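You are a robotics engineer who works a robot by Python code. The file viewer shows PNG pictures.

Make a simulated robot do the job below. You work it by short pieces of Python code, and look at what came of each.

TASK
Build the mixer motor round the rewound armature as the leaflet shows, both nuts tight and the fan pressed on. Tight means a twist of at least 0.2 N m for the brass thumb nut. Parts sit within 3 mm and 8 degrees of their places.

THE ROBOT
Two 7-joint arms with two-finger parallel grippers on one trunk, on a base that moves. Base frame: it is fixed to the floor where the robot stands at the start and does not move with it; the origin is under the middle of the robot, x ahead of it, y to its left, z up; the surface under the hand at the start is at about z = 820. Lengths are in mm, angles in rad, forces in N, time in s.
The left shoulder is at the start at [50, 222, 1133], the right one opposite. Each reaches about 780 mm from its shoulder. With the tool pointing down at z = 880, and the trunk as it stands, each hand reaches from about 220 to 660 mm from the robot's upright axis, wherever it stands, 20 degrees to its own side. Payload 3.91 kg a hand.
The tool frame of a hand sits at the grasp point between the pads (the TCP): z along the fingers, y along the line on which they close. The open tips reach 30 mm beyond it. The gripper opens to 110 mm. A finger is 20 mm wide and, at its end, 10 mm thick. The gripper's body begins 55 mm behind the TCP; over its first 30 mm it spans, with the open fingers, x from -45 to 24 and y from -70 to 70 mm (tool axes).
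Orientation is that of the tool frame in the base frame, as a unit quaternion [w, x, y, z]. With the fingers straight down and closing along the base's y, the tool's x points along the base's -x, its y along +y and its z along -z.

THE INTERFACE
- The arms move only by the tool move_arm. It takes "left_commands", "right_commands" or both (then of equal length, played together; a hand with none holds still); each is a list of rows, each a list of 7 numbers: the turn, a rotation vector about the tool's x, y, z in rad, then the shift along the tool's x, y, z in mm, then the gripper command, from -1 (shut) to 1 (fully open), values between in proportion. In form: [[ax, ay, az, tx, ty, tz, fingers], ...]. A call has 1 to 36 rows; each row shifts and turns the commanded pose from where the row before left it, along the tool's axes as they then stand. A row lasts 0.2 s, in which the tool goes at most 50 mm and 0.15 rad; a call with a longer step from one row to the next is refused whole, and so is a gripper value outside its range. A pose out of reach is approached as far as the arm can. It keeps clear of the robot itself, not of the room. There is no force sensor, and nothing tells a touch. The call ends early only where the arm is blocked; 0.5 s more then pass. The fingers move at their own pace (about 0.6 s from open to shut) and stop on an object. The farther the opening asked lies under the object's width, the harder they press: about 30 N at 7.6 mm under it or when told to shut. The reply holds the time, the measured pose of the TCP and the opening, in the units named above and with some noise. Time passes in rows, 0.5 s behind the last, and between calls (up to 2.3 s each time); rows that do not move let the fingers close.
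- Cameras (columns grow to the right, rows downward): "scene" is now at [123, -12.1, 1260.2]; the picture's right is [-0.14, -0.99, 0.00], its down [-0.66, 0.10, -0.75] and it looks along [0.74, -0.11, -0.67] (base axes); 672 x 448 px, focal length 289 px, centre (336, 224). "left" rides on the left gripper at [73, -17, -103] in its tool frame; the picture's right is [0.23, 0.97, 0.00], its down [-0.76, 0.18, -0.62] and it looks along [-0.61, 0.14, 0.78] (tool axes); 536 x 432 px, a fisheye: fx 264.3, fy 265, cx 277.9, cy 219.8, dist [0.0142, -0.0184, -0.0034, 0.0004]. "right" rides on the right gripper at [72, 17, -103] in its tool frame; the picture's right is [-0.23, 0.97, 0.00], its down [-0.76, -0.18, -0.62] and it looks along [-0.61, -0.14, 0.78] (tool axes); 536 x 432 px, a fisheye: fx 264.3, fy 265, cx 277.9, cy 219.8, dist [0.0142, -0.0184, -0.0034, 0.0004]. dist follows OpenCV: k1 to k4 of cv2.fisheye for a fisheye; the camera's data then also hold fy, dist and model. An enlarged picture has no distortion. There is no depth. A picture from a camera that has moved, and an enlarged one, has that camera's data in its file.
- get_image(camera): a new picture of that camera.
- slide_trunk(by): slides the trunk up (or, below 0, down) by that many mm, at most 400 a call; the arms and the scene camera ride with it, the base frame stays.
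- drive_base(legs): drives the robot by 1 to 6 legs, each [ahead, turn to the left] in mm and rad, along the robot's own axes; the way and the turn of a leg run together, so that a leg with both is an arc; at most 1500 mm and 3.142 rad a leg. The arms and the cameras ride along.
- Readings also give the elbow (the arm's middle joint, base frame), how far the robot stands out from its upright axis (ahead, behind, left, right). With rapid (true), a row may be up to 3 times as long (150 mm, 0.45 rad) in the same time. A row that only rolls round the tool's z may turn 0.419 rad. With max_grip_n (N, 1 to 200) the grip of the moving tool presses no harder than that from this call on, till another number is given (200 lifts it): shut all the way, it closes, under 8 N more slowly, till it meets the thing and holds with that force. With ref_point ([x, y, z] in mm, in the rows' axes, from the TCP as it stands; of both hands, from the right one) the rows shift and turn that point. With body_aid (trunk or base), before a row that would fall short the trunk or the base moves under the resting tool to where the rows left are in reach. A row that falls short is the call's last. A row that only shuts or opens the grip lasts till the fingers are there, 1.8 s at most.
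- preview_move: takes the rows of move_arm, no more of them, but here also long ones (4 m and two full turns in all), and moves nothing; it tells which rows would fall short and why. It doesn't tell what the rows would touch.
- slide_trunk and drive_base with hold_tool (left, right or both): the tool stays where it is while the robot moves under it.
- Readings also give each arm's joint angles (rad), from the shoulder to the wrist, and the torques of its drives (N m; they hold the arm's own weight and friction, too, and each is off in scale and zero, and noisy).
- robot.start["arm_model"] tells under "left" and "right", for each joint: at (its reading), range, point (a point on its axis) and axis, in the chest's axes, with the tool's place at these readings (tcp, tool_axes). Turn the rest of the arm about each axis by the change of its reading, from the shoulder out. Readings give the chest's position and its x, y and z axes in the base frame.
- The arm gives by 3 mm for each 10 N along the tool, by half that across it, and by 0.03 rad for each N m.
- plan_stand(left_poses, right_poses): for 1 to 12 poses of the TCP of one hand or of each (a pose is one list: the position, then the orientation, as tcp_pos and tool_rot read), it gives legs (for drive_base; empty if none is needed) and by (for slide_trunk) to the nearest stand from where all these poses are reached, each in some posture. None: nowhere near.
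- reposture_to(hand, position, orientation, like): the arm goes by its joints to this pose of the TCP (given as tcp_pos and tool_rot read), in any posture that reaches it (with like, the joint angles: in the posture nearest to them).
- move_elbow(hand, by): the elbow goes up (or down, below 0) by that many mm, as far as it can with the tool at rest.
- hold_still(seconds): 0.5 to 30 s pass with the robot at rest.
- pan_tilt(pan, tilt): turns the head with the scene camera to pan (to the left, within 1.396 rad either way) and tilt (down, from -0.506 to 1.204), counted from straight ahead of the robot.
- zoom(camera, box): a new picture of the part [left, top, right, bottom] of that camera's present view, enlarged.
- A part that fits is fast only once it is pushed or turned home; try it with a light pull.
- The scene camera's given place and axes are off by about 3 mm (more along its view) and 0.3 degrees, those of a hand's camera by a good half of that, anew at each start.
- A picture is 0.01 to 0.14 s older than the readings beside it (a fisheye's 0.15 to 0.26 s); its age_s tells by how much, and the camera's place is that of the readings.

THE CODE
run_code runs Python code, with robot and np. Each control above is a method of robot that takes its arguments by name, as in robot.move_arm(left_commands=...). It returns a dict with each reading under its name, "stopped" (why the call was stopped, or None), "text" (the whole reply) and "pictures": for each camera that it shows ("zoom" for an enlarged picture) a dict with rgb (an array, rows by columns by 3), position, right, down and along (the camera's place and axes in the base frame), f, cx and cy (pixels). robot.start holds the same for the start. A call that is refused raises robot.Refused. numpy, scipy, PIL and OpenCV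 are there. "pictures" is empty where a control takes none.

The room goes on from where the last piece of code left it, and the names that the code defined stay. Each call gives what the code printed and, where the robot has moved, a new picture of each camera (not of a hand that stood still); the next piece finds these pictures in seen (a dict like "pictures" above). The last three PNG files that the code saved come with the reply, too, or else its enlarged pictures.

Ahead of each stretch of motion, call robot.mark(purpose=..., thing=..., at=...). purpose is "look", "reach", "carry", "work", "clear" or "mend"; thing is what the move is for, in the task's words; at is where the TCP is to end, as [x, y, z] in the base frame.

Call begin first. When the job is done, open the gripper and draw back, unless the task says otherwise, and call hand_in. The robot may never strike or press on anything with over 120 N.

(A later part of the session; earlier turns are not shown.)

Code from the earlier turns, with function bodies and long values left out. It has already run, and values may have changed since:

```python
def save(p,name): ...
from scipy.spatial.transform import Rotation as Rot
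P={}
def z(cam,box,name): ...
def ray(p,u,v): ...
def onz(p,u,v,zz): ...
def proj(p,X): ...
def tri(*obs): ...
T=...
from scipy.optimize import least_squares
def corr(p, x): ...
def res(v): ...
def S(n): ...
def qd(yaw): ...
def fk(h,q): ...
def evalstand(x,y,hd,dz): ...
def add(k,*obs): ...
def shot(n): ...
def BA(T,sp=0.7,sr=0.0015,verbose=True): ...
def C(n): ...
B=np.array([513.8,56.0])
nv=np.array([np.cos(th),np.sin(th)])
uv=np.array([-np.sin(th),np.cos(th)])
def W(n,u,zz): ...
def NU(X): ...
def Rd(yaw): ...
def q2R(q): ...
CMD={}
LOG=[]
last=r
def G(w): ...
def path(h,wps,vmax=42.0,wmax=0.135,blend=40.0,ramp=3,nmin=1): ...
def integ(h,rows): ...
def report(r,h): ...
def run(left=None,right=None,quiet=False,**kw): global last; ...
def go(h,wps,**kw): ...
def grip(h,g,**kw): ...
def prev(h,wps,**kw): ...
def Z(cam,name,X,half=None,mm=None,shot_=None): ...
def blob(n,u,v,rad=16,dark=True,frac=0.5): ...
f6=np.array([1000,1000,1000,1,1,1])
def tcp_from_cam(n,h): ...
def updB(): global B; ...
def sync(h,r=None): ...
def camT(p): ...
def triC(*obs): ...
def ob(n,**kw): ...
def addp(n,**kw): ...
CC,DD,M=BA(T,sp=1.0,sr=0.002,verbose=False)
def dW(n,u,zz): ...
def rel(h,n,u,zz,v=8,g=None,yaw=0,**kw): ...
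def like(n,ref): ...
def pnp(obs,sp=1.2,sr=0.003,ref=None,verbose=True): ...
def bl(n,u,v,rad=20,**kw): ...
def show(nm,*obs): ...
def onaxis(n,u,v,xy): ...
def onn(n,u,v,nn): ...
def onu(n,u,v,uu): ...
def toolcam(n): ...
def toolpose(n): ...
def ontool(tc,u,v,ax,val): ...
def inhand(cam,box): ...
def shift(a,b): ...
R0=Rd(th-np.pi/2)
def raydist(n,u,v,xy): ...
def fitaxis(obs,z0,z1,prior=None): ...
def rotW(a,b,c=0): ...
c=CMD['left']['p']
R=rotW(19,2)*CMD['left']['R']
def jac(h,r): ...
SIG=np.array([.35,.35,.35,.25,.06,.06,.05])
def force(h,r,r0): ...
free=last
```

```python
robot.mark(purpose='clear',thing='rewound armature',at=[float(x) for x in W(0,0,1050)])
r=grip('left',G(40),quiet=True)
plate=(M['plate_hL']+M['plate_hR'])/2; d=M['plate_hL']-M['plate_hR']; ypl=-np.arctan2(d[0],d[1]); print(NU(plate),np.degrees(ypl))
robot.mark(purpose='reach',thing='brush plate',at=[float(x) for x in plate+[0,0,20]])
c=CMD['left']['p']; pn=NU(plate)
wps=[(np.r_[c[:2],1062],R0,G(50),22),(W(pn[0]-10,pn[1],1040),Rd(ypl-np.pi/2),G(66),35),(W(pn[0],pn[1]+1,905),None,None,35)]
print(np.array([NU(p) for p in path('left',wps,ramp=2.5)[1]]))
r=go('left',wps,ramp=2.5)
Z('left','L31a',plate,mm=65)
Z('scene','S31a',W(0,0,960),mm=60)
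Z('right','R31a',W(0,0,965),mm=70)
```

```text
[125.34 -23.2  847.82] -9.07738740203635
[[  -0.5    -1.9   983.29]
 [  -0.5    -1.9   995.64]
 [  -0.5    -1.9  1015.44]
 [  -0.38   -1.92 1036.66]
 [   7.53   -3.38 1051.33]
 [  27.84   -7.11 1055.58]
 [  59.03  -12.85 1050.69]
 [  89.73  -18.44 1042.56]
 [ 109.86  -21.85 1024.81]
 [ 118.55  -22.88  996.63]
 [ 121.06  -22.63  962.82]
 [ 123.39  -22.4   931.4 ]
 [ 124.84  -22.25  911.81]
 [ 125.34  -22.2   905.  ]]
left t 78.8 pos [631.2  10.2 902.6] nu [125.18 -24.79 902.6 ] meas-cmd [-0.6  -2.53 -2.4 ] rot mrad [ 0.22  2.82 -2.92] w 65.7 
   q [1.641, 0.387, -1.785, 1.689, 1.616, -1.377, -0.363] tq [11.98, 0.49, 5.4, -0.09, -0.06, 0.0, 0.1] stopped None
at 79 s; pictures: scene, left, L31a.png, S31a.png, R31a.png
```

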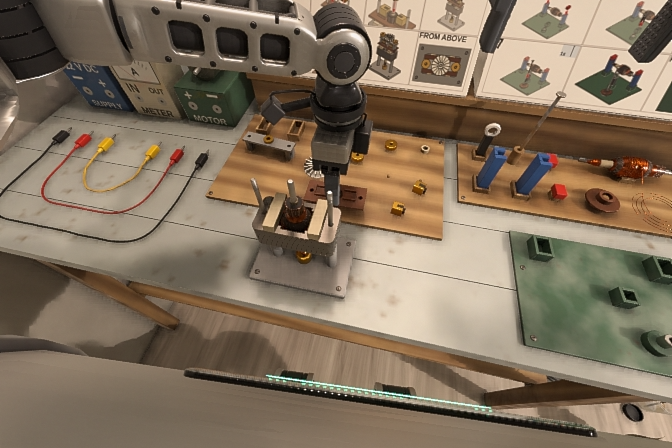

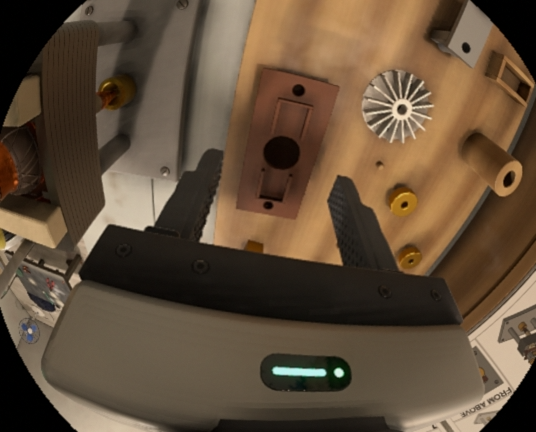

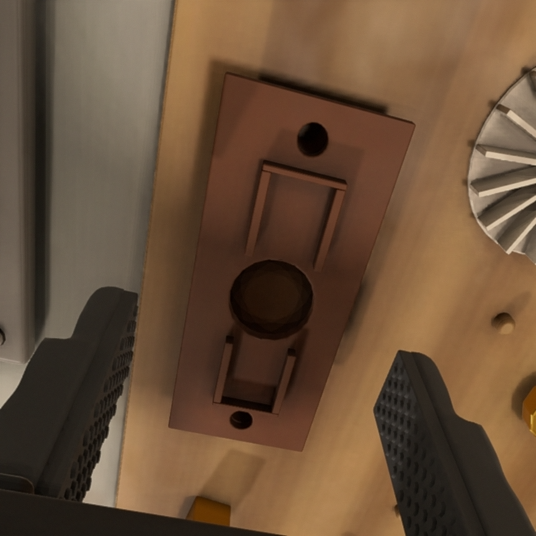

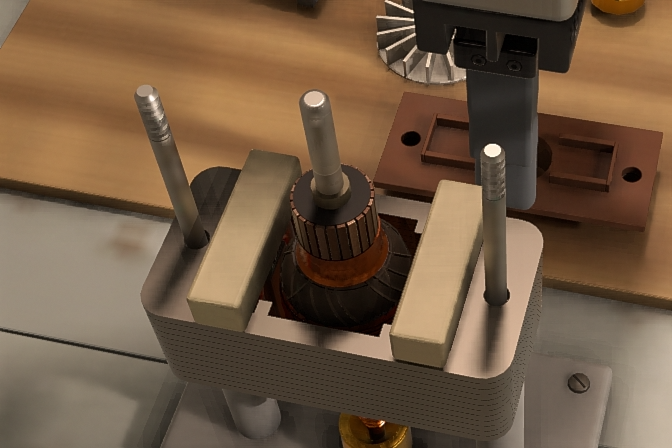

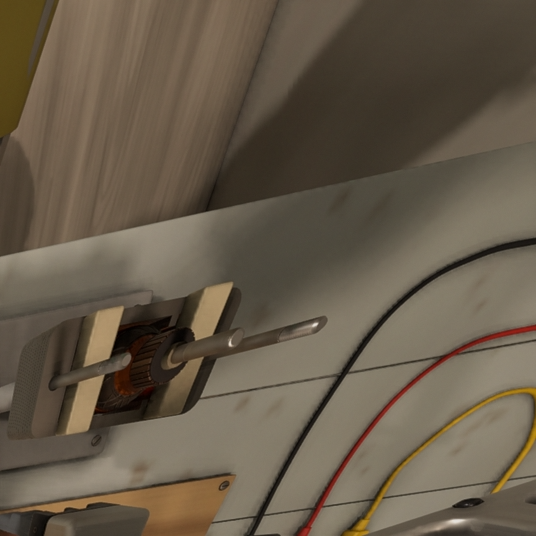

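```python
pnp(ob('S31a',studL=(145,91),studR=(492,150),scr_fr=(578.5,383),plate_hL=(411,138),plate_hR=(631.5,174.5)))
pnp(ob('R31a',scr_fl=(95.5,441),trayscr=(224,485.5),studR=(127,358),studL=(324,321)))
show('shaft top',('S31a',314,98.5),('R31a',236.5,337)); show('com top',('S31a',332,192),('R31a',175,354))
tc=toolcam('L31a'); hl=blob('L31a',312,139,24)[:2]; hr=blob('L31a',240,420,16)[:2]; print(hl,hr)
def fitz(tc,a,b,dist):
    from scipy.optimize import brentq
    zz=brentq(lambda t:np.linalg.norm(ontool(tc,*a,2,t)-ontool(tc,*b,2,t))-dist,-60,250); return ontool(tc,*a,2,zz),ontool(tc,*b,2,zz)
a,b=fitz(tc,(312.5,139.5),(240.5,420),88.1); print(a,b,(a+b)/2)
print([ontool(tc,*uv_,2,a[2]) for uv_ in [(225,73),(415,123),(168,427),(302,451),(231,295),(313,303)]])
print([ontool(tc,*uv_,2,a[2]-4) for uv_ in [(262,161),(347,182),(269,171),(338,187),(245,255),(252,257),(314,269),(321,270)]])
```

```text
S31 [ 0.59 -0.32 -0.37  0.15  0.36 -0.05] res [0.4 0.6 0.7 0.4 0.2]
R31 [ 0.22  0.9   0.71 -0.45  0.09 -0.17] res [0.3 0.3 0.3 0.1]
shaft top nuz [  -0.06   -0.55 1009.63] [0.03, 0.03]
com top nuz [ -0.59  -0.66 974.99] [0.35, 0.35]
(np.float64(312.6), np.float64(139.7)) (np.float64(240.8), np.float64(419.6))
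[48.21  1.5  57.51] [-39.89   1.48  57.51] [ 4.16  1.49 57.51]
[array([ 57.05, -22.35,  57.51]), array([57.37, 24.98, 57.51]), array([-48.4 , -22.18,  57.51]), array([-48.21,  25.49,  57.51]), array([  3.48, -10.36,  57.51]), array([ 6.49, 13.71, 57.51])]
[array([41.44, -9.84, 53.51]), array([41.54, 12.23, 53.51]), array([39.59, -7.61, 53.51]), array([39.88, 10.37, 53.51]), array([17.44, -9.05, 53.51]), array([17.33, -7.07, 53.51]), array([17.91, 10.41, 53.51]), array([18.08, 12.38, 53.51])]
at 79 s; pictures: none, as the robot has not moved
```

```python
c=CMD['left']['p']
r=go('left',[(c+dW(1.4,4.3,-18),None,G(60),10),(c+dW(1.4,4.3,-36),None,None,10)],ramp=2)
r=grip('left',-1)
Z('left','L32a',plate,mm=65)
```

```text
left t 80.2 pos [634.6  15.4 866.5] nu [127.65 -19.09 866.5 ] meas-cmd [ 0.69 -1.32 -2.5 ] rot mrad [-1.3   1.52 -2.92] w 60.3 
   q [1.576, 0.394, -1.819, 1.672, 1.552, -1.325, -0.377] tq [12.2, 0.63, 5.31, 0.0, -0.02, -0.02, -0.01] stopped None
left t 81.2 pos [634.8  15.6 866.4] nu [127.81 -18.86 866.4 ] meas-cmd [ 0.89 -1.12 -2.6 ] rot mrad [-1.3   1.52 -2.92] w 47.3 
   q [1.574, 0.394, -1.819, 1.67, 1.55, -1.325, -0.377] tq [12.36, -0.19, 5.25, 0.04, -0.05, 0.03, 0.01] stopped None
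at 81 s; pictures: scene, left, L32a.png
```

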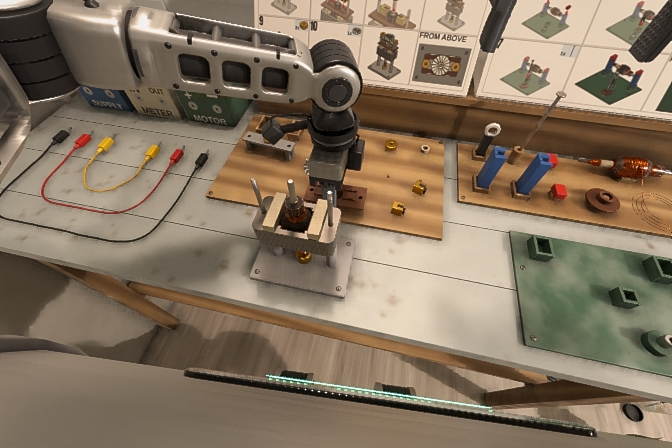

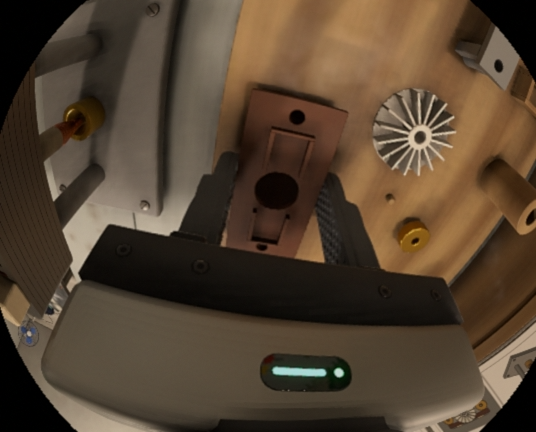

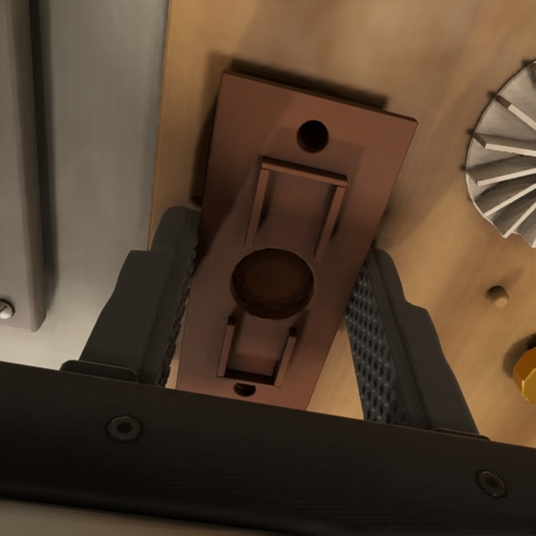

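```python
tc=toolcam('L32a'); a,b=fitz(tc,(313,136),(244.5,389),88.1); print(a,b,(a+b)/2)
robot.mark(purpose='carry',thing='brush plate',at=[float(x) for x in W(0,0,980)])
c=CMD['left']['p']
wps=[(c+[0,0,45],None,None,20),(W(100,-14,1068),R0,None,38),(W(-1,1,1064),None,None,30)]
print(np.array([NU(p) for p in path('left',wps,ramp=2.5)[1]])[-8:])
r=go('left',wps,ramp=2.5)
Z('left','L33a',W(0,0,1035),mm=75)
Z('scene','S33a',W(0,0,1010),mm=60)
Z('right','R33a',W(0,0,1005),mm=70)
```

```text
[41.63 -0.24 19.1 ] [-46.47  -0.22  19.1 ] [-2.42 -0.23 19.1 ]
[[ 112.68  -15.85  994.97]
 [ 106.21  -14.9  1029.74]
 [  93.71  -13.06 1054.46]
 [  73.17  -10.01 1065.76]
 [  45.9    -5.97 1065.86]
 [  20.31   -2.16 1064.84]
 [   4.5     0.18 1064.22]
 [  -1.      1.   1064.  ]]
left t 84.1 pos [ 512.2   57.9 1061.6] nu [  -0.2     1.96 1061.6 ] meas-cmd [ 0.95  0.81 -2.4 ] rot mrad [-4.35 -1.05  2.53] w 47.3 
   q [1.976, 0.611, -1.534, 2.15, 1.995, -1.609, -0.11] tq [9.53, 0.02, 4.5, -2.59, 0.03, 0.02, 0.04] stopped None
at 84 s; pictures: scene, left, L33a.png, S33a.png, R33a.png
```

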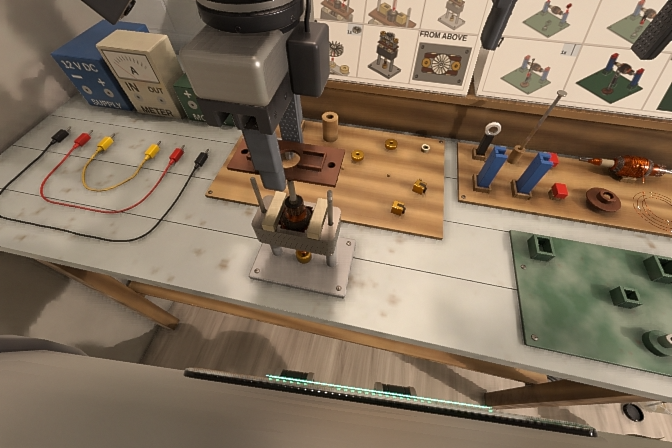

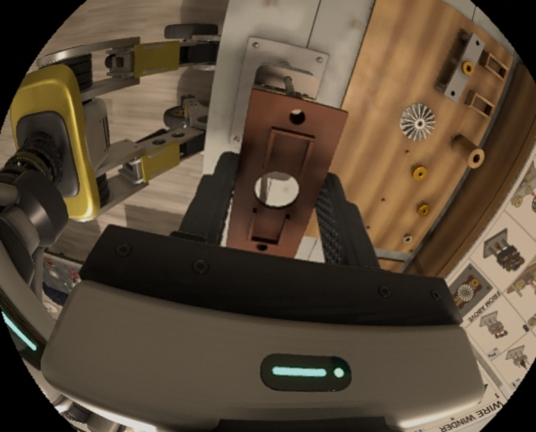

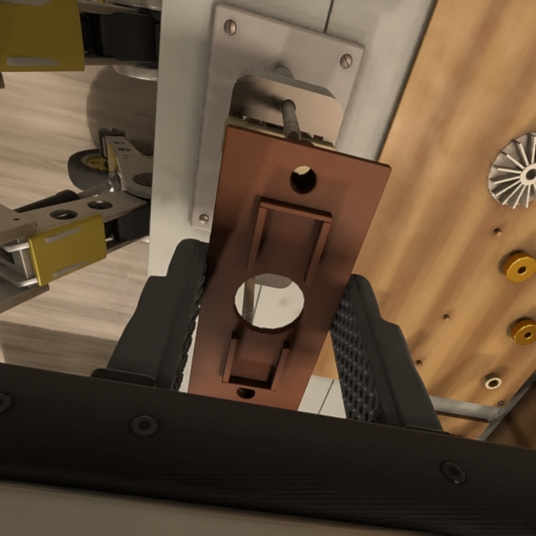

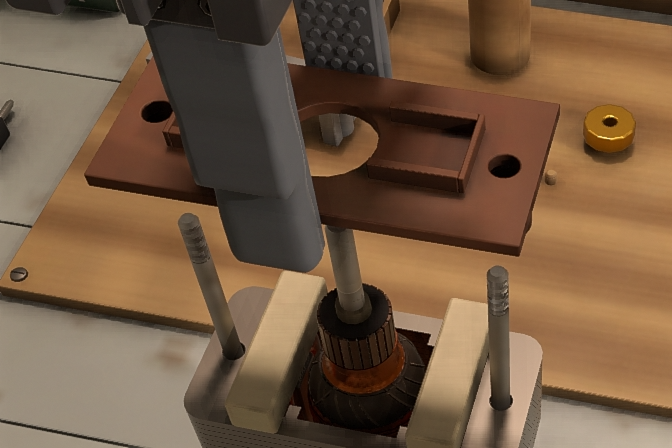

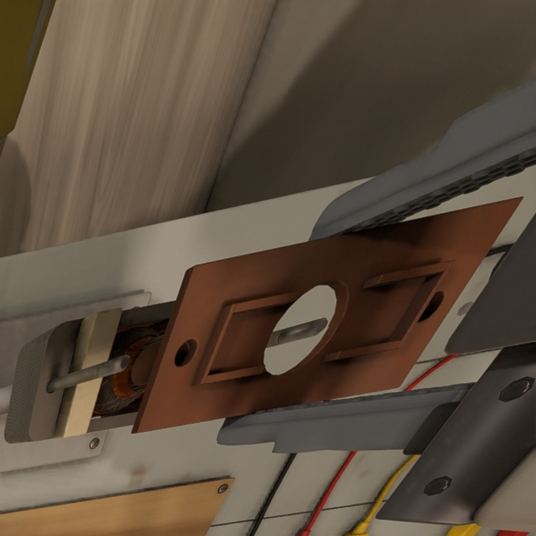

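```python
pnp(ob('S33a',studL=(188,219),studR=(497.5,273),trayscr=(19,274.5),nut1=(610,121)))
pnp(ob('R33a',scr_fl=(94,443),trayscr=(222.5,488),studR=(125.5,360),studL=(324.5,324)))
pnp(ob('L33a',scr_nl=(230,27),scr_fl=(346.5,61),scr_nr=(204,218.5),nut1=(521.5,269.5),ring=(493,383)))
hL=show('hL',('L33a',303.5,179.5),('S33a',156.5,111),('R33a',431,306))
hR=show('hR',('L33a',246,393),('S33a',504,166),('R33a',185.5,353))
print(NU(M['studL']),NU(M['studR']))
```

```text
S33 [-0.88 -0.21  0.44 -0.12 -0.51  0.14] res [0.8 0.9 0.4 0.5]
R33 [-2.32  1.45 -0.52 -0.76 -0.47 -0.17] res [0.1 0.6 0.3 0.8]
L33 [-2.91  2.32  0.61  0.9   1.71  0.28] res [0.2 0.3 0.2 0.9 0.5]
hL nuz [   2.03   42.65 1040.6 ] [0.94, 1.25, 1.01]
hR nuz [   2.44  -46.48 1041.11] [1.22, 1.59, 1.17]
[  -0.56   43.98 1002.19] [  -0.35  -44.14 1002.33]
at 84 s; pictures: none, as the robot has not moved
```

```python
def joint(lm,part,model,x0,tilt=0.03,sp=1.2,sr=0.003):
    """lm: landmark obs; part: (picture,model key,u,v); model: key->(n,u,z) in the part's frame; x0: n,u,z"""
    shots=sorted({shot(o[0]) for o in lm+part}); ns=len(shots)
    def pts(x):
        R=Rot.from_rotvec(x[3:6]); return {k:W(*(x[:3]+R.apply(v))) for k,v in model.items()}
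    def res(v,raw=False):
        d=dict(zip(shots,v[6:].reshape(-1,6))); Q={n:corr(P[n],CC[n[0]]+d[shot(n)]) for n in {o[0] for o in lm+part}}; X=pts(v); r=[]
        for obs,src,e in ((lm,M,0.15),(part,X,0.1)):
            for n,k,u,w in obs:
                sg=1 if raw else np.hypot(0.7,e*P[n]['f']/np.linalg.norm(src[k]-P[n]['position']))
                r+=list((proj(Q[n],src[k])-[u,w])/sg)
        if raw: return np.array(r).reshape(-1,2)
        for s_ in shots: r+=list(d[s_]/np.array([sr]*3+[sp]*3)*(2 if s_[0]=='S' else 1))
        return np.r_[r,v[3:5]/tilt,v[5]/1.0]
    s=least_squares(res,np.r_[x0,0,0,0,np.zeros(6*ns)],x_scale='jac',loss='soft_l1',f_scale=2.0)
    for k,d in zip(shots,s.x[6:].reshape(-1,6)): DD[k]=d
    cov=np.linalg.inv(s.jac.T@s.jac); sd=np.sqrt(np.diag(cov))[:6]
    print('part n,u,z',s.x[:3],'rot mrad',s.x[3:6]*1000,'sd',sd*[1,1,1,1000,1000,1000])
    e=np.linalg.norm(res(s.x,True),axis=1); print('  worst',[(o[0],o[1],round(float(x),1)) for x,o in sorted(zip(e,lm+part),reverse=True)[:5]])
    return s.x[:6]
PLATE=dict(hL=(0,44.05,0),hR=(0,-44.05,0),nl=(-23.7,52.8,0),fl=(23.7,52.8,0),nr=(-23.7,-52.8,0),fr=(23.7,-52.8,0))
lm=ob('S33a',studL=(188,219),studR=(497.5,273),trayscr=(19,274.5),nut1=(610,121))+ob('R33a',scr_fl=(94,443),trayscr=(222.5,488),studR=(125.5,360),studL=(324.5,324))+ob('L33a',scr_nl=(230,27),scr_fl=(346.5,61),scr_nr=(204,218.5),nut1=(521.5,269.5),ring=(493,383))
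part=ob('L33a',hL=(303.5,179.5),hR=(246,393),nl=(227,126),fl=(391,168))+ob('S33a',hL=(156.5,111),hR=(504,166),nl=(84,176),nr=(521,248),fr=(560,104))+ob('R33a',hL=(431,306),hR=(185.5,353),nl=(522,197),nr=(191,267),fr=(136,432))
x=joint(lm,part,PLATE,[2,-2,1041])
```

```text
part n,u,z [   2.17   -1.5  1039.48] rot mrad [ 10.19 -40.41   9.13] sd [0.2  0.23 0.26 2.65 6.47 1.9 ]
  worst [('L33a', 'hR', 4.4), ('S33a', 'nl', 4.1), ('S33a', 'hL', 2.4), ('S33a', 'studL', 2.3), ('S33a', 'nr', 2.0)]
at 84 s; pictures: none, as the robot has not moved
```

```python
Z('scene','S33b',W(0,-40,1025),mm=27)
Z('scene','S33c',W(-5,42,1025),mm=27)
Z('left','L33b',W(0,-20,1040),mm=35)
```

```text
at 84 s; pictures: S33b.png, S33c.png, L33b.png
```

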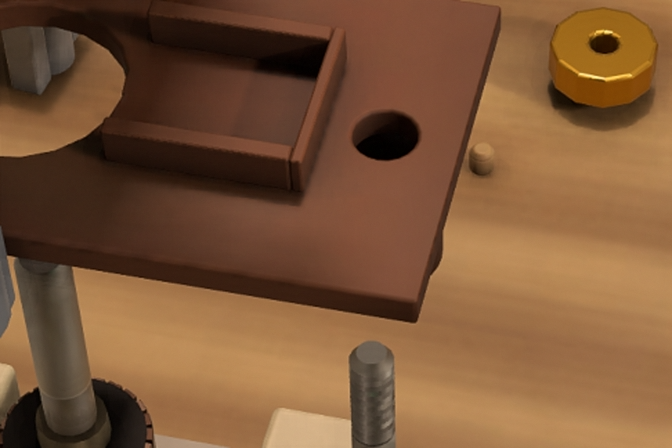

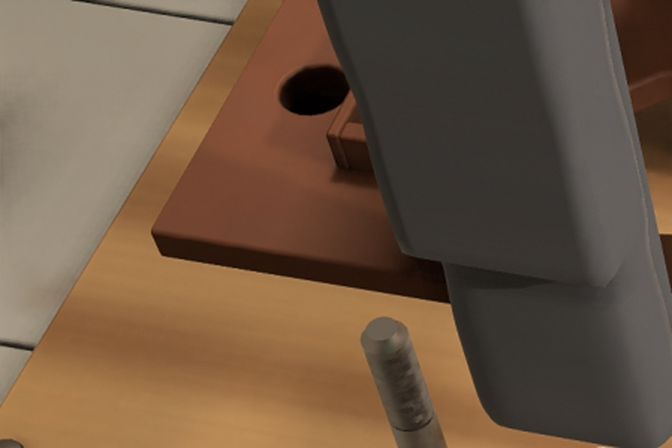

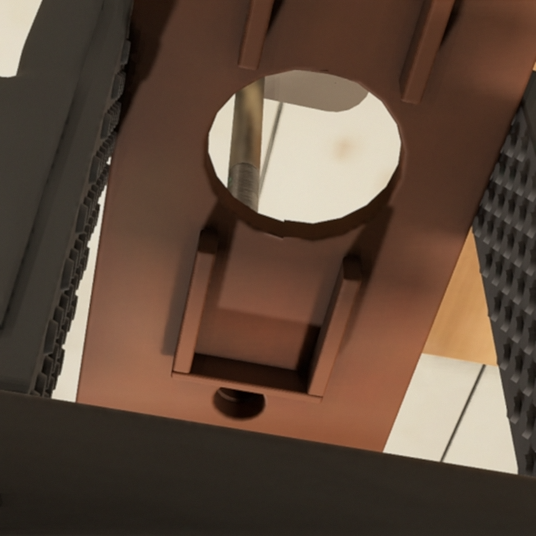

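```python
lm=ob('S33c',studL=(384,330))+ob('S33b',studR=(371,353),nut1=(603.5,41.5))+ob('S33a',trayscr=(19,274.5))+ob('R33a',scr_fl=(94,443),trayscr=(222.5,488),studR=(125.5,360),studL=(324.5,324))+ob('L33a',scr_nl=(230,27),scr_fl=(346.5,61),scr_nr=(204,218.5),nut1=(521.5,269.5),ring=(493,383))
part=ob('L33a',hL=(303.5,179.5),nl=(227,126),fl=(391,168))+ob('L33b',hR=(239,401))+ob('S33c',hL=(315,89.5),nl=(151,231))+ob('S33b',hR=(385.5,135),nr=(418,301),fr=(502,7))+ob('R33a',hL=(431,306),hR=(185.5,353),nl=(522,197),nr=(193,267),fr=(138,432))
x=joint(lm,part,PLATE,[2,-2,1041])
```

```text
part n,u,z [   1.67   -1.7  1039.57] rot mrad [  5.41 -23.8    7.92] sd [0.21 0.2  0.24 2.29 5.12 1.64]
  worst [('S33c', 'studL', 6.1), ('S33c', 'nl', 5.7), ('S33b', 'fr', 3.7), ('R33a', 'studR', 3.6), ('L33b', 'hR', 3.1)]
at 84 s; pictures: none, as the robot has not moved
```

```python
c=CMD['left']['p']; R=rotW(-3,12,-6)*CMD['left']['R']
r=go('left',[(c+dW(-1.8,1.7,-13),R,None,6)],ramp=1.5)
Z('left','L34a',W(0,0,1020),mm=75)
Z('scene','S34a',W(0,0,1005),mm=55)
Z('right','R34a',W(0,0,1000),mm=70)
```

```text
left t 85.2 pos [ 511.    57.5 1047.7] nu [  -1.31    1.36 1047.7 ] meas-cmd [ 1.24 -1.57 -3.3 ] rot mrad [-0.95 -0.81 -1.45] w 47.3 
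   q [1.948, 0.613, -1.548, 2.162, 1.974, -1.593, -0.113] tq [9.08, -0.19, 4.33, -1.74, -0.07, 0.02, 0.11] stopped None
at 85 s; pictures: scene, left, L34a.png, S34a.png, R34a.png
```

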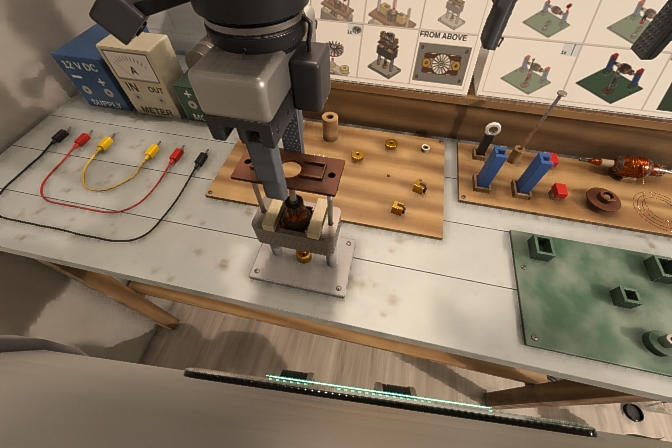

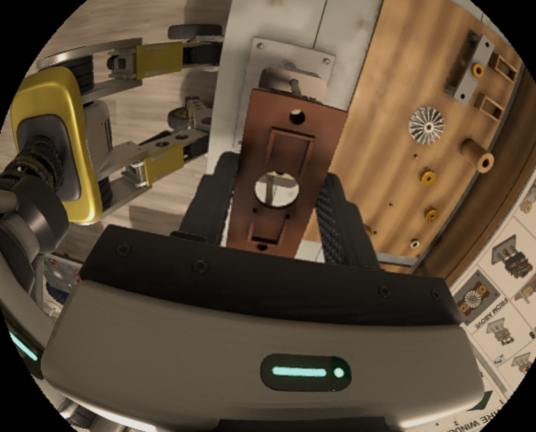

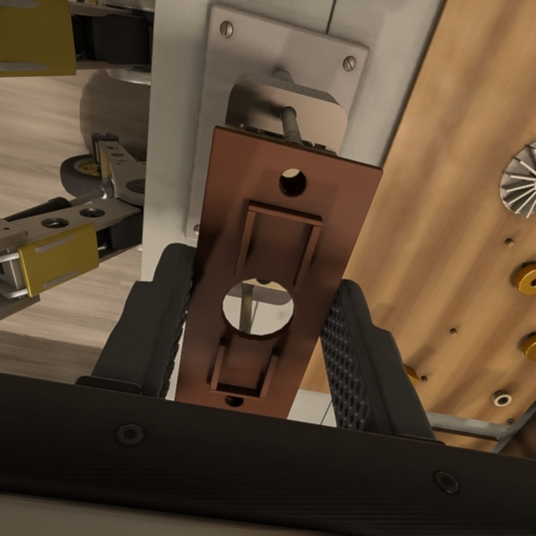

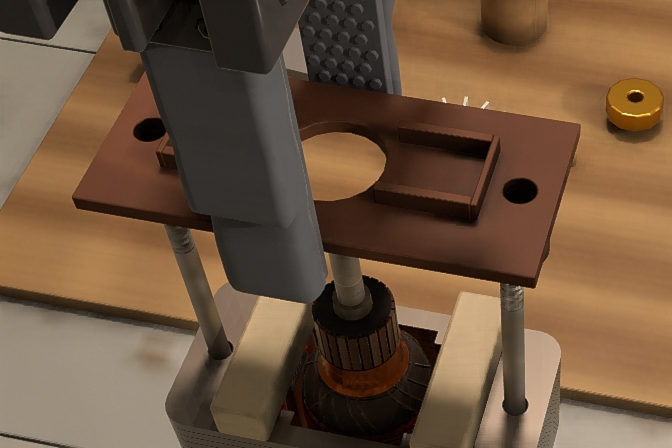

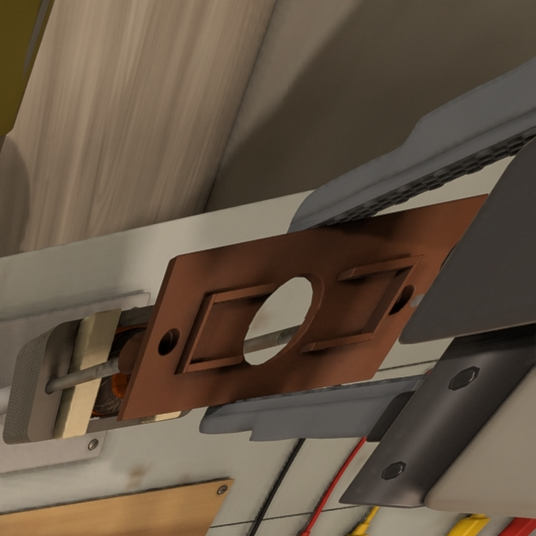

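```python
M['sL']=W(0,44,939.2); M['sR']=W(0,-44,939.2)
lm=ob('S34a',sL=(220,350),sR=(515,405.5),nut1=(635.5,96.5))+ob('R34a',scr_fl=(93,444),trayscr=(222,489),sR=(51,386))+ob('L34a',scr_nl=(226.5,29),scr_fl=(349.5,63.5),sL=(288,113),ring=(502,399))
part=ob('L34a',hL=(292.5,182.5),nl=(216,127),fl=(383,170),hR=(233.5,400))+ob('S34a',hL=(150,129),nl=(73,197),hR=(520,190.5),nr=(537,276),fr=(580,124))+ob('R34a',hL=(402,299),hR=(168.5,341.5),nr=(177,256),fr=(122,419))
x=joint(lm,part,PLATE,[0,0,1026])
```

```text
part n,u,z [  -2.11   -2.92 1029.7 ] rot mrad [-2.33  0.32 -1.81] sd [0.22 0.2  0.32 2.66 6.27 1.91]
  worst [('S34a', 'nr', 2.0), ('S34a', 'sL', 1.6), ('L34a', 'hR', 1.4), ('L34a', 'nl', 1.4), ('L34a', 'sL', 1.2)]
at 85 s; pictures: none, as the robot has not moved
```

```python
for n in ['S33','S34','R33','R34','L33','L34']: print(n,DD[n]*f6)
for n in ['S33a','S34a','R33a','R34a']: print(n,C(n)['position'],P[n]['position'])
show('hR33',('S33b',385.5,135),('R33a',185.5,353)); show('hR34',('S34a',520,190.5),('R34a',168.5,341.5))
show('hL33',('S33c',315,89.5),('R33a',431,306)); show('hL34',('S34a',150,129),('R34a',402,299))
for n in ['L33a','L34a']:
    p,R=toolpose(n); print('tcp',NU(p),(R*R0.inv()).as_rotvec()*1000)
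Z('scene','S34b',W(0,0,860),mm=60)
Z('scene','S34c',W(0,-40,1010),mm=27)
Z('left','L34b',W(0,40,1000),mm=30)
```

```text
S33 [-0.92 -0.19  0.94 -0.16 -0.74  1.95]
S34 [-0.47  0.14 -0.23 -0.17 -0.05  0.05]
R33 [-6.1   1.59  1.1  -1.93 -2.35 -1.44]
R34 [-1.9   0.9   1.19 -1.3  -1.31  0.1 ]
L33 [-5.31  4.49  1.86  0.4  -0.7   2.46]
L34 [ 1.57  2.45  1.89 -0.89  2.14  1.07]
S33a [ 304.28   -3.07 1239.2 ] [ 309.5   -7.1 1237. ]
S34a [ 302.76   -3.13 1240.4 ] [ 309.6   -7.1 1237. ]
R33a [ 491.2  -157.12 1254.83] [ 493.6 -155.1 1256.4]
R34a [ 493.18 -157.06 1254.28] [ 493.7 -155.1 1256.4]
hR33 nuz [   2.09  -45.67 1039.3 ] [0.05, 0.05]
hR34 nuz [  -2.23  -46.9  1029.71] [0.03, 0.03]
hL33 nuz [   1.56   42.98 1039.72] [0.31, 0.31]
hL34 nuz [  -1.86   41.46 1029.57] [0.19, 0.19]
tcp [   1.72    0.92 1059.18] [-6.6  -5.33  3.88]
tcp [  -1.87   -0.24 1049.77] [-2.67  9.51 -5.26]
at 85 s; pictures: S34b.png, S34c.png, L34b.png
```

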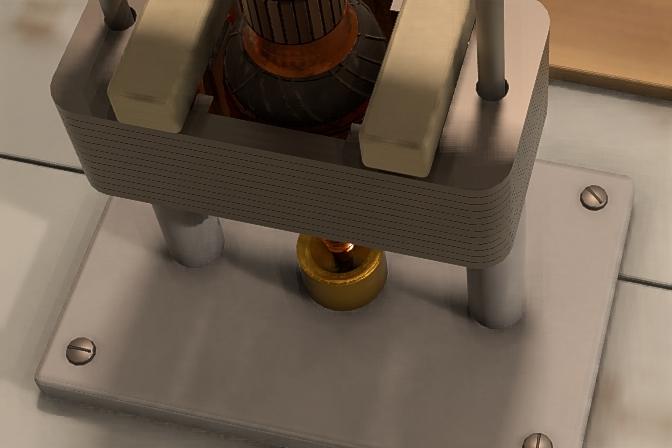

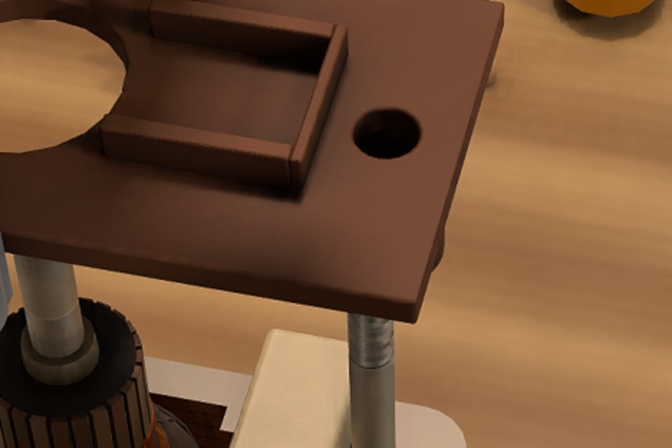

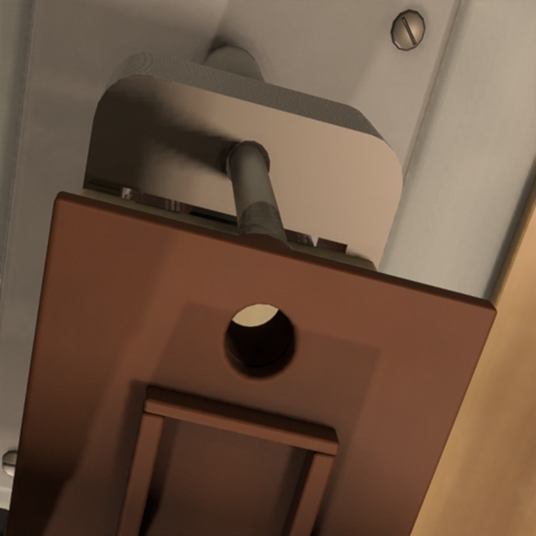

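```python
addp('L23a',scr_nl=(218,36),scr_fl=(366.5,79.5),scr_nr=(181.5,290.5),studL=(296.5,155),plate_hL=(490.5,216.5),plate_hR=(431.5,362))
addp('L24a',scr_nl=(214,39.5),scr_fl=(385,87.5),scr_nr=(176,317.5),studL=(309.5,198.5),plate_hL=(524.5,239),plate_hR=(454,394),studR=(238.5,484))
addp('L26a',scr_nl=(224.5,49),scr_fl=(387.5,96),scr_nr=(189.5,312),studL=(317,207),plate_hL=(519.5,239),plate_hR=(451.5,383),studR=(246.5,484))
addp('L08a',scr_nl=(223,82),scr_fl=(361,121.5),plate_hL=(463,238.5),plate_hR=(399.5,343.5),studL=(326.5,284))
addp('L06a',scr_nl=(225.5,79),scr_fl=(332.5,110.5),scr_fr=(284,274),plate_hL=(418,206.5),plate_hR=(374,304),fan=(502,215),nut1=(492.5,300.5),nut2=(497.5,360.5),ring=(464,405.5))
addp('L20a',fan=(27,50),nut2=(202,382),ring=(197,472.5))
addp('S23a',studL=(224,220),studR=(457,260),scr_fr=(514.5,417),plate_hL=(402.5,254),plate_hR=(549.5,278),trayscr=(98.5,264),br_hL=(214.5,92),nut1=(541,148.5),nut2=(642.5,115))
addp('S24a',studL=(179,85),studR=(452.5,131),scr_fr=(519.5,316.5),scr_nl=(195.5,413),plate_hL=(388.5,126),plate_hR=(561.5,154),trayscr=(31.5,136),fan=(409,33.5))
addp('S24b',studL=(15,15),studR=(604,116))
addp('R08b',scr_nr=(46,209),scr_fr=(12,497),studR=(425,243))
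addp('R31a',scr_fl=(95.5,441),trayscr=(224,485.5),studR=(127,358),studL=(324,321))
for k in ['h5L','h5R','c1nl','c1nr','c1fr','c1fl','c2nl','c2nr','c2fr','c2fl','sw_nr','sw_nl','sw_fl','sw_fr','armtop','comtop','pl_nr','pl_fr','pl_nl','pl_fl']: T.pop(k,None)
def BA(T):
    names=[k for k in T if len({shot(o[0]) for o in T[k]})>1]
    shots=sorted({shot(o[0]) for k in names for o in T[k]}); ns=len(shots)
    X0=np.array([M[k] if k in M else tri(*T[k])[0] for k in names]); pics=sorted({o[0] for k in names for o in T[k]})
    def unpack(v): return {'S':v[:6],'L':v[6:12],'R':v[12:18]},dict(zip(shots,v[18:18+6*ns].reshape(-1,6))),v[18+6*ns:].reshape(-1,3)
    def res(v):
        c,d,X=unpack(v); r=[]; Q={n:corr(P[n],c[n[0]]+d[shot(n)]) for n in pics}
        for k,x in zip(names,X):
            for n,u,w in T[k]: r+=list((proj(Q[n],x)-[u,w])/0.7)
        r+=list(c['S']/np.array([.005,.005,.005,3,3,5]))
        for h in 'LR': r+=list(c[h]/np.array([.003,.003,.003,1.7,1.7,2.5]))
        for s_ in shots: r+=list(d[s_]/(np.array([.0005]*3+[.3]*3) if s_[0]=='S' else np.array([.002]*3+[1.]*3)))
        return np.array(r)
    s=least_squares(res,np.r_[CC['S'],CC['L'],CC['R'],np.zeros(6*ns),X0.ravel()],x_scale='jac',loss='soft_l1',f_scale=2.5,max_nfev=25)
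    c,d,X=unpack(s.x); return c,d,dict(zip(names,X))
c_,d_,M_=BA(T)
for k in c_: print(k,c_[k]*f6)
for k in d_: print(k,d_[k]*f6)
for k in M_: print(k,NU(M_[k]),M_[k]-M[k])
```

```text
S [-0.44  0.12 -3.96 -3.68  3.14 -5.63]
L [-1.4   1.07 -0.24 -0.9  -0.23 -2.94]
R [ 3.35  0.69 -2.17 -0.97  0.89  2.86]
L0 [-0.65 -0.91 -0.24 -1.25  0.02 -0.06]
L03 [ 0.    0.   -0.1   0.08  0.25  0.36]
L05 [ 0.69 -0.11  1.95  0.25 -0.33 -0.87]
L06 [ 0.6   0.25  0.94  0.44 -0.49  0.  ]
L08 [ 0.08  1.43  0.02 -0.56  0.65  0.34]
L2 [-0.93 -0.15 -2.31  0.73 -0.66  0.93]
L20 [-1.96 -0.87  0.69 -0.09  0.74 -0.26]
L23 [-0.58  1.02 -0.01  0.82  0.28 -0.49]
L24 [ 0.5  -1.21 -0.54  0.46  0.18 -0.9 ]
L26 [ 1.56  1.07 -0.57 -1.44 -0.72  0.48]
R0 [-0.7   1.12 -0.03 -0.51  0.95 -0.25]
R05 [ 1.53 -0.    0.18 -0.13 -0.02  0.78]
R08 [-0.3  -0.13 -0.73 -0.    0.06 -0.61]
R2 [ 0.2  -0.58 -1.14  0.35 -0.18  0.35]
R3 [ 0.4  -0.51  0.28 -0.02 -0.37  0.11]
R31 [ 0.29  0.42  0.49 -0.02 -0.07  0.06]
S0 [-0.2   0.12  0.09 -0.11 -0.05 -0.14]
S05 [-0.06 -0.04 -0.06  0.03 -0.03  0.07]
S1 [ 0.12 -0.1  -0.07 -0.12 -0.1  -0.14]
S2 [-0.04 -0.01  0.06  0.08  0.03  0.18]
S23 [ 0.09 -0.06  0.05 -0.02 -0.06  0.1 ]
S24 [ 0.09 -0.03 -0.06  0.09  0.14 -0.08]
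S3 [-0.    0.12 -0.05  0.01  0.1  -0.01]
scr_nl [-38.87  63.64 832.45] [-0.   -0.42  0.3 ]
scr_nr [-38.61 -64.24 832.91] [ 0.27 -0.25  0.21]
scr_fr [ 39.49 -63.99 832.26] [ 0.19 -0.2  -0.  ]
scr_fl [ 39.18  63.75 832.42] [ 0.   -0.27  0.06]
studL [   0.01   43.68 1001.9 ] [ 0.52 -0.39 -0.3 ]
studR [   0.25  -44.21 1001.91] [ 0.58 -0.17 -0.41]
bush [  0.43  -0.26 847.3 ] [ 0.2  -0.28  0.  ]
stat_hL [120.94 162.48 863.61] [-0.29 -0.41  0.03]
stat_hR [113.57  74.51 863.85] [-0.03 -0.25 -0.11]
fan [197.88  29.45 839.9 ] [-0.19 -0.07 -0.02]
plate_hR [126.07 -67.32 847.71] [ 0.16 -0.09 -0.08]
plate_hL [124.79  20.68 847.78] [-0.03 -0.17 -0.07]
trayscr [ 92.66 206.84 828.59] [-0.44 -0.57  0.22]
br_hR [217.47  91.42 855.89] [-0.3  -0.16 -0.13]
br_hL [227.69 178.63 855.98] [-0.52 -0.31 -0.04]
br_c [222.29 134.75 861.94] [-0.39 -0.22 -0.11]
trayscr2 [ 327.62 -206.18  828.73] [ 0.15  0.4  -0.38]
ring [ 293.88 -173.81  835.74] [ 0.89  0.06 -1.07]
nut2 [ 286.03 -103.79  841.73] [-0.83  0.23  0.44]
nut1 [238.69 -42.32 840.92] [ 0.34 -0.   -0.48]
st2_hL [141.61 182.36 863.7 ] [-0.46 -0.47  0.13]
st2_hR [137.01  94.54 864.11] [-0.23 -0.31  0.03]
at 85 s; pictures: none, as the robot has not moved
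```

```python
CC=c_; DD=dict(d_); M.update(M_); updB(); print(B)
M['sL']=W(0,44,939.2); M['sR']=W(0,-44,939.2)
def joint(lm,part,model,x0,tilt=0.03,rref='R31a'):
    shots=sorted({shot(o[0]) for o in lm+part}); ns=len(shots); pic={shot(o[0]):o[0] for o in lm+part}
    mu={s_:np.zeros(6) for s_ in shots}; sg0={}
    for s_ in shots:
        sg0[s_]=np.array([.0004]*3+[.2]*3) if s_[0]=='S' else np.array([.0025]*3+[1.1]*3)
        if s_[0]=='R' and rref: mu[s_]=like(pic[s_],rref); sg0[s_]=np.array([.001]*3+[.5]*3)
    def pts(x):
        R=Rot.from_rotvec(x[3:6]); return {k:W(*(x[:3]+R.apply(v))) for k,v in model.items()}
    def res(v,raw=False):
        d=dict(zip(shots,v[6:].reshape(-1,6))); Q={n:corr(P[n],CC[n[0]]+d[shot(n)]) for n in {o[0] for o in lm+part}}; X=pts(v); r=[]
        for obs,src,e in ((lm,M,0.15),(part,X,0.15)):
            for n,k,u,w in obs:
                sg=1 if raw else np.hypot(0.7,e*P[n]['f']/np.linalg.norm(src[k]-P[n]['position']))
                r+=list((proj(Q[n],src[k])-[u,w])/sg)
        if raw: return np.array(r).reshape(-1,2)
        for s_ in shots: r+=list((d[s_]-mu[s_])/sg0[s_])
        return np.r_[r,v[3:5]/tilt,v[5]/1.0]
    s=least_squares(res,np.r_[x0,0,0,0,np.concatenate([mu[s_] for s_ in shots])],x_scale='jac',loss='soft_l1',f_scale=2.0)
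    for k,d in zip(shots,s.x[6:].reshape(-1,6)): DD[k]=d
    sd=np.sqrt(np.diag(np.linalg.inv(s.jac.T@s.jac)))[:6]
    print('part n,u,z',s.x[:3],'rot mrad',s.x[3:6]*1000,'sd',sd*[1,1,1,1000,1000,1000])
    e=np.linalg.norm(res(s.x,True),axis=1); print('  worst',[(o[0],o[1],round(float(x),1)) for x,o in sorted(zip(e,lm+part),reverse=True)[:5]],{k:np.round((DD[k]-mu[k])*f6,1).tolist() for k in shots})
    return s.x[:6]
lm33=ob('S33c',studL=(384,330))+ob('S33b',studR=(371,353),nut1=(603.5,41.5))+ob('S33a',trayscr=(19,274.5))+ob('R33a',scr_fl=(94,443),trayscr=(222.5,488))+ob('L33a',scr_nl=(230,27),scr_fl=(346.5,61),scr_nr=(204,218.5),nut1=(521.5,269.5),ring=(493,383))
part33=ob('L33a',hL=(303.5,179.5),nl=(227,126),fl=(391,168))+ob('L33b',hR=(239,401))+ob('S33c',hL=(315,89.5),nl=(151,231))+ob('S33b',hR=(385.5,135),nr=(418,301),fr=(502,7))+ob('R33a',hL=(431,306),hR=(185.5,353),nl=(522,197),nr=(193,267),fr=(138,432))
x=joint(lm33,part33,PLATE,[2,-2,1041])
lm=ob('S34a',nut1=(635.5,96.5))+ob('S34b',scr_nl=(80.5,351),scr_fr=(594,197.5))+ob('R34a',scr_fl=(93,444),trayscr=(222,489))+ob('L34a',scr_nl=(226.5,29),scr_fl=(349.5,63.5),ring=(502,399))+ob('L34b',sL=(248,162))
part=ob('L34b',hL=(260.5,340),nl=(57,194),fl=(497,309))+ob('L34a',hR=(233.5,399))+ob('S34a',hL=(150,129),nl=(73,197))+ob('S34c',hR=(387,133),nr=(419,302),fr=(504,3))+ob('R34a',hL=(402,299),hR=(168.5,341.5),nr=(177,256),fr=(122,419))
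x=joint(lm,part,PLATE,[0,0,1026])
```

```text
[512.31  55.66]
part n,u,z [   1.13   -1.87 1039.99] rot mrad [  4.79 -25.52   8.77] sd [0.29 0.17 0.3  2.12 5.53 1.45]
  worst [('S33c', 'nl', 7.0), ('R33a', 'scr_fl', 3.8), ('S33b', 'fr', 3.8), ('R33a', 'trayscr', 3.5), ('S33c', 'hL', 3.2)] {'L33': [-6.1, 4.3, 1.6, 0.5, -0.6, 1.8], 'R33': [-0.3, -0.7, -0.7, -1.3, -1.7, -1.8], 'S33': [-0.1, -0.1, 0.2, -0.0, -0.2, 0.2]}
part n,u,z [  -1.74   -2.83 1029.41] rot mrad [ 0.25 -2.93 -1.07] sd [0.17 0.14 0.24 2.2  5.62 1.57]
  worst [('S34c', 'nr', 2.4), ('L34b', 'nl', 2.3), ('R34a', 'trayscr', 1.4), ('L34b', 'hL', 1.1), ('L34a', 'ring', 1.0)] {'L34': [0.3, 0.4, -0.5, 0.5, 1.7, 1.1], 'R34': [-0.5, -0.2, -0.2, -1.0, -0.4, 0.1], 'S34': [0.0, -0.1, -0.0, -0.1, -0.1, -0.0]}
at 85 s; pictures: none, as the robot has not moved
```

```python
r=rel('left',1.6,2.7,-3.5,v=3)
Z('left','L35a',W(0,10,1015),mm=65)
Z('scene','S35a',W(0,0,1000),mm=55)
Z('right','R35a',W(0,0,1000),mm=70)
```

```text
left t 86.2 pos [ 514.1   60.7 1046.4] nu [   0.91    5.28 1046.4 ] meas-cmd [ 2.3  -0.76 -1.1 ] rot mrad [-0.95 -0.81 -1.45] w 47.3 
   q [1.941, 0.621, -1.553, 2.162, 1.962, -1.592, -0.124] tq [9.1, -0.35, 4.64, -2.23, -0.04, 0.03, 0.02] stopped None
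at 86 s; pictures: scene, left, L35a.png, S35a.png, R35a.png
```

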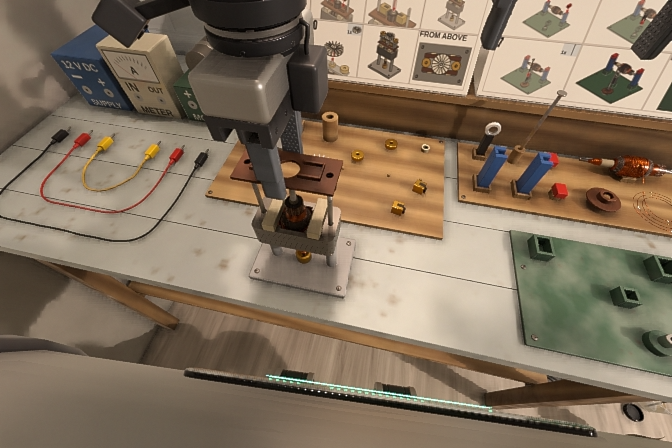

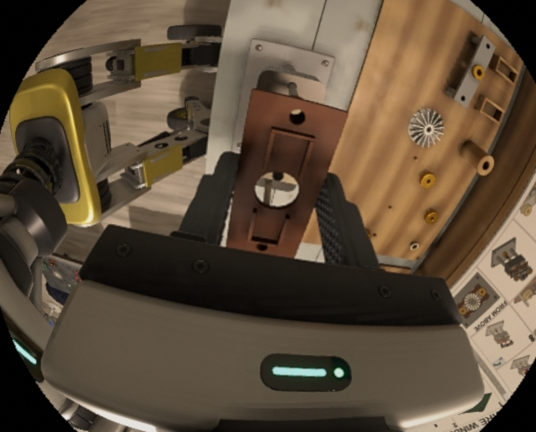

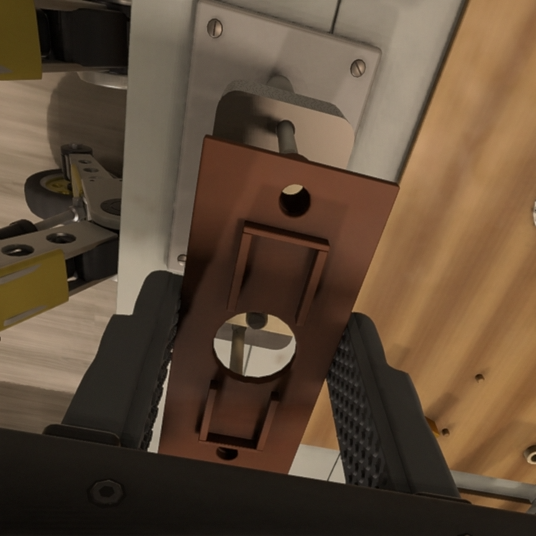

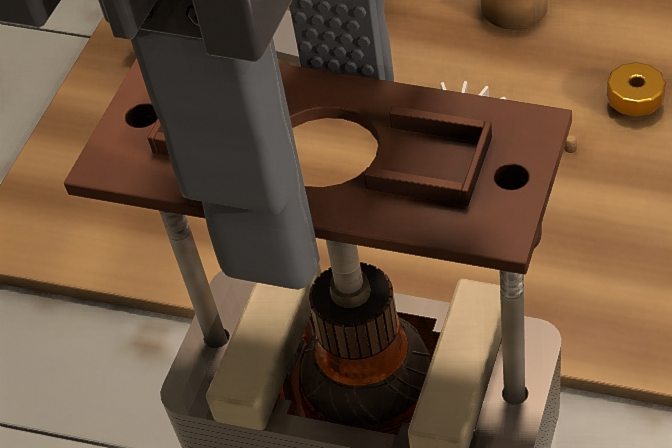

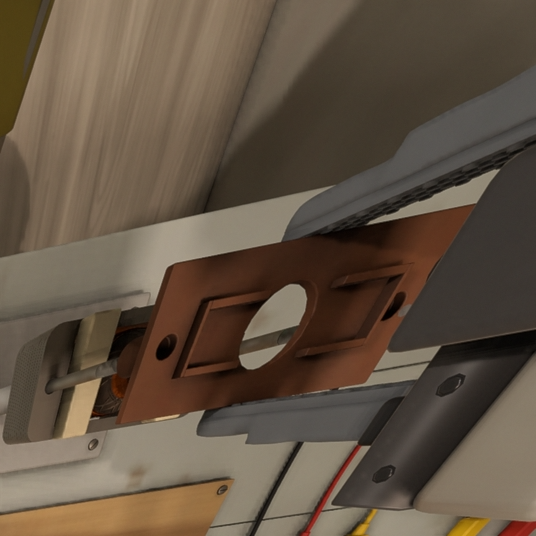

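```python
lm=ob('S35a',nut1=(637,81.5),sR=(515,394.5))+ob('R35a',scr_fl=(93,444),trayscr=(222,489.5))+ob('L35a',scr_nl=(215,28),scr_fl=(358,68),sL=(286,129))
part=ob('L35a',hL=(294.5,200),nl=(204,137),fl=(400,186),hR=(227.5,451))+ob('S35a',hL=(142,115),nl=(65,183),hR=(511.5,176.5),nr=(528,262),fr=(572,110))+ob('R35a',hL=(394,306),hR=(165.5,347.5),nr=(173,263),fr=(120,423))
x=joint(lm,part,PLATE,[0,0,1026])
```

```text
part n,u,z [  -0.02   -0.5  1026.68] rot mrad [-1.26  5.55  1.02] sd [0.2  0.17 0.26 2.31 6.57 1.77]
  worst [('L35a', 'sL', 1.5), ('R35a', 'hL', 1.3), ('S35a', 'nl', 1.2), ('S35a', 'nr', 1.2), ('S35a', 'hR', 1.0)] {'L35': [3.0, -2.1, -2.6, 0.6, 1.3, -0.5], 'R35': [-0.5, -0.3, -0.4, -0.2, -0.1, 0.2], 'S35': [-0.1, -0.2, -0.1, -0.1, 0.1, -0.1]}
at 86 s; pictures: none, as the robot has not moved
```

```python
box=[225,85,350,255]; a0=inhand('left',box); free=last
def step(h,n,u,dz,v,box=None,a0=None,free=None,ramp=1,lim=6):
    r=rel(h,n,u,dz,v=v,quiet=True,ramp=ramp); F=force(h,r,free); s_=shift(a0,inhand(h,box)) if box else (0,0,1)
    print('tcp',NU(r[h+'_tcp_pos']),'cmd z',round(CMD[h]['p'][2],1),'F',F,'shift',s_)
    return F[2]<lim and abs(s_[0])<=2 and abs(s_[1])<=2
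ok=step('left',0,0.3,-9,3,box,a0,free)
if ok: ok=step('left',0,0,-36,9,box,a0,free,ramp=1.5)
Z('left','L36a',W(0,0,985),mm=60)
Z('scene','S36a',W(0,0,975),mm=50)
```

```text
tcp [   0.19    4.75 1037.8 ] cmd z 1038.5 F [ 1.2   0.45 -0.53  0.05] shift (0, 0, 0.92)
tcp [   0.17    5.45 1000.7 ] cmd z 1002.5 F [ 4.06 -1.37  1.39 -0.02] shift (0, 0, 0.65)
at 89 s; pictures: scene, left, L36a.png, S36a.png
```

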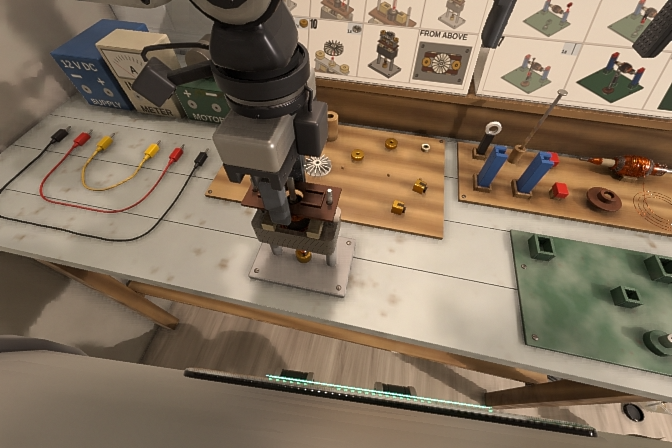

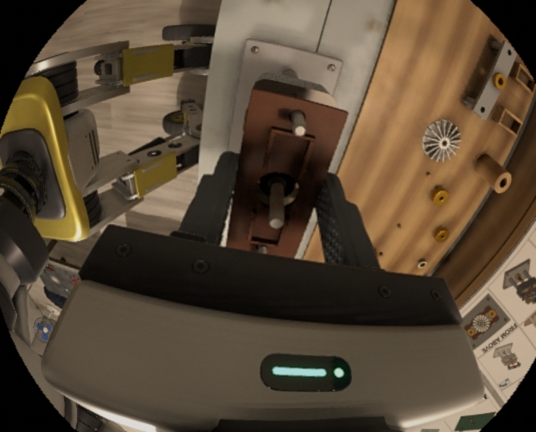

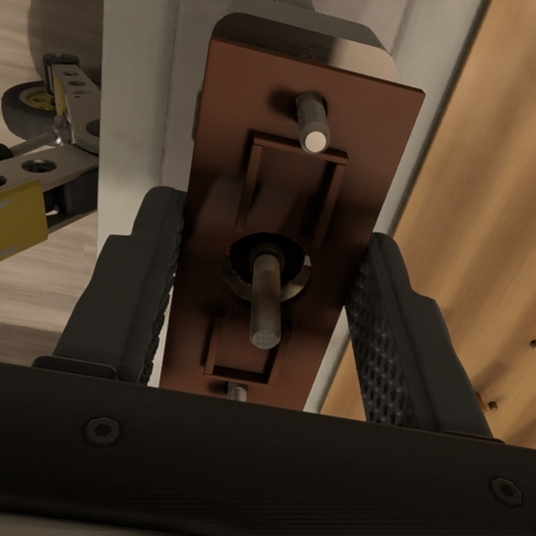

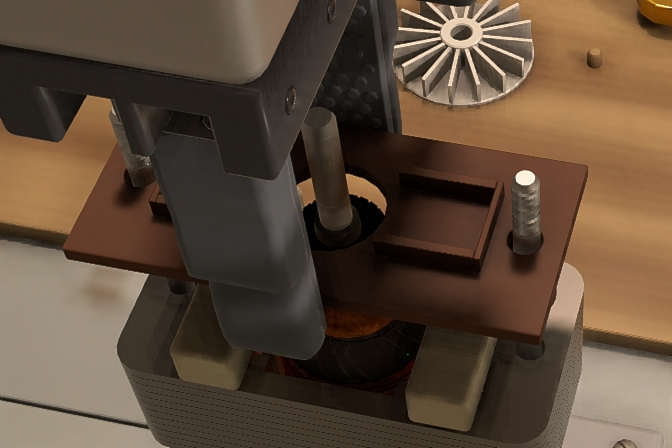

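```python
free=last
box=[225,85,350,150]; a0=inhand('left',box)
def step(h,n,u,dz,v,free,ramp=1,lim=6):
    r=rel(h,n,u,dz,v=v,quiet=True,ramp=ramp); F=force(h,r,free)
    print('tcp',NU(r[h+'_tcp_pos']),'cmd z',round(CMD[h]['p'][2],1),'F',F)
    return F[2]<lim
ok=step('left',0.2,0,-9,4,free)
if ok: ok=step('left',0,0,-13,5,free,lim=3)
Z('left','L37a',W(0,0,970),mm=60)
Z('scene','S37a',W(0,-10,955),mm=45)
```

```text
tcp [  0.67   6.05 991.5 ] cmd z 993.5 F [-1.38 -2.84 -0.82  0.04]
tcp [ -0.64   6.02 978.9 ] cmd z 980.5 F [ 0.23  1.35  2.74 -0.13]
at 91 s; pictures: scene, left, L37a.png, S37a.png
```

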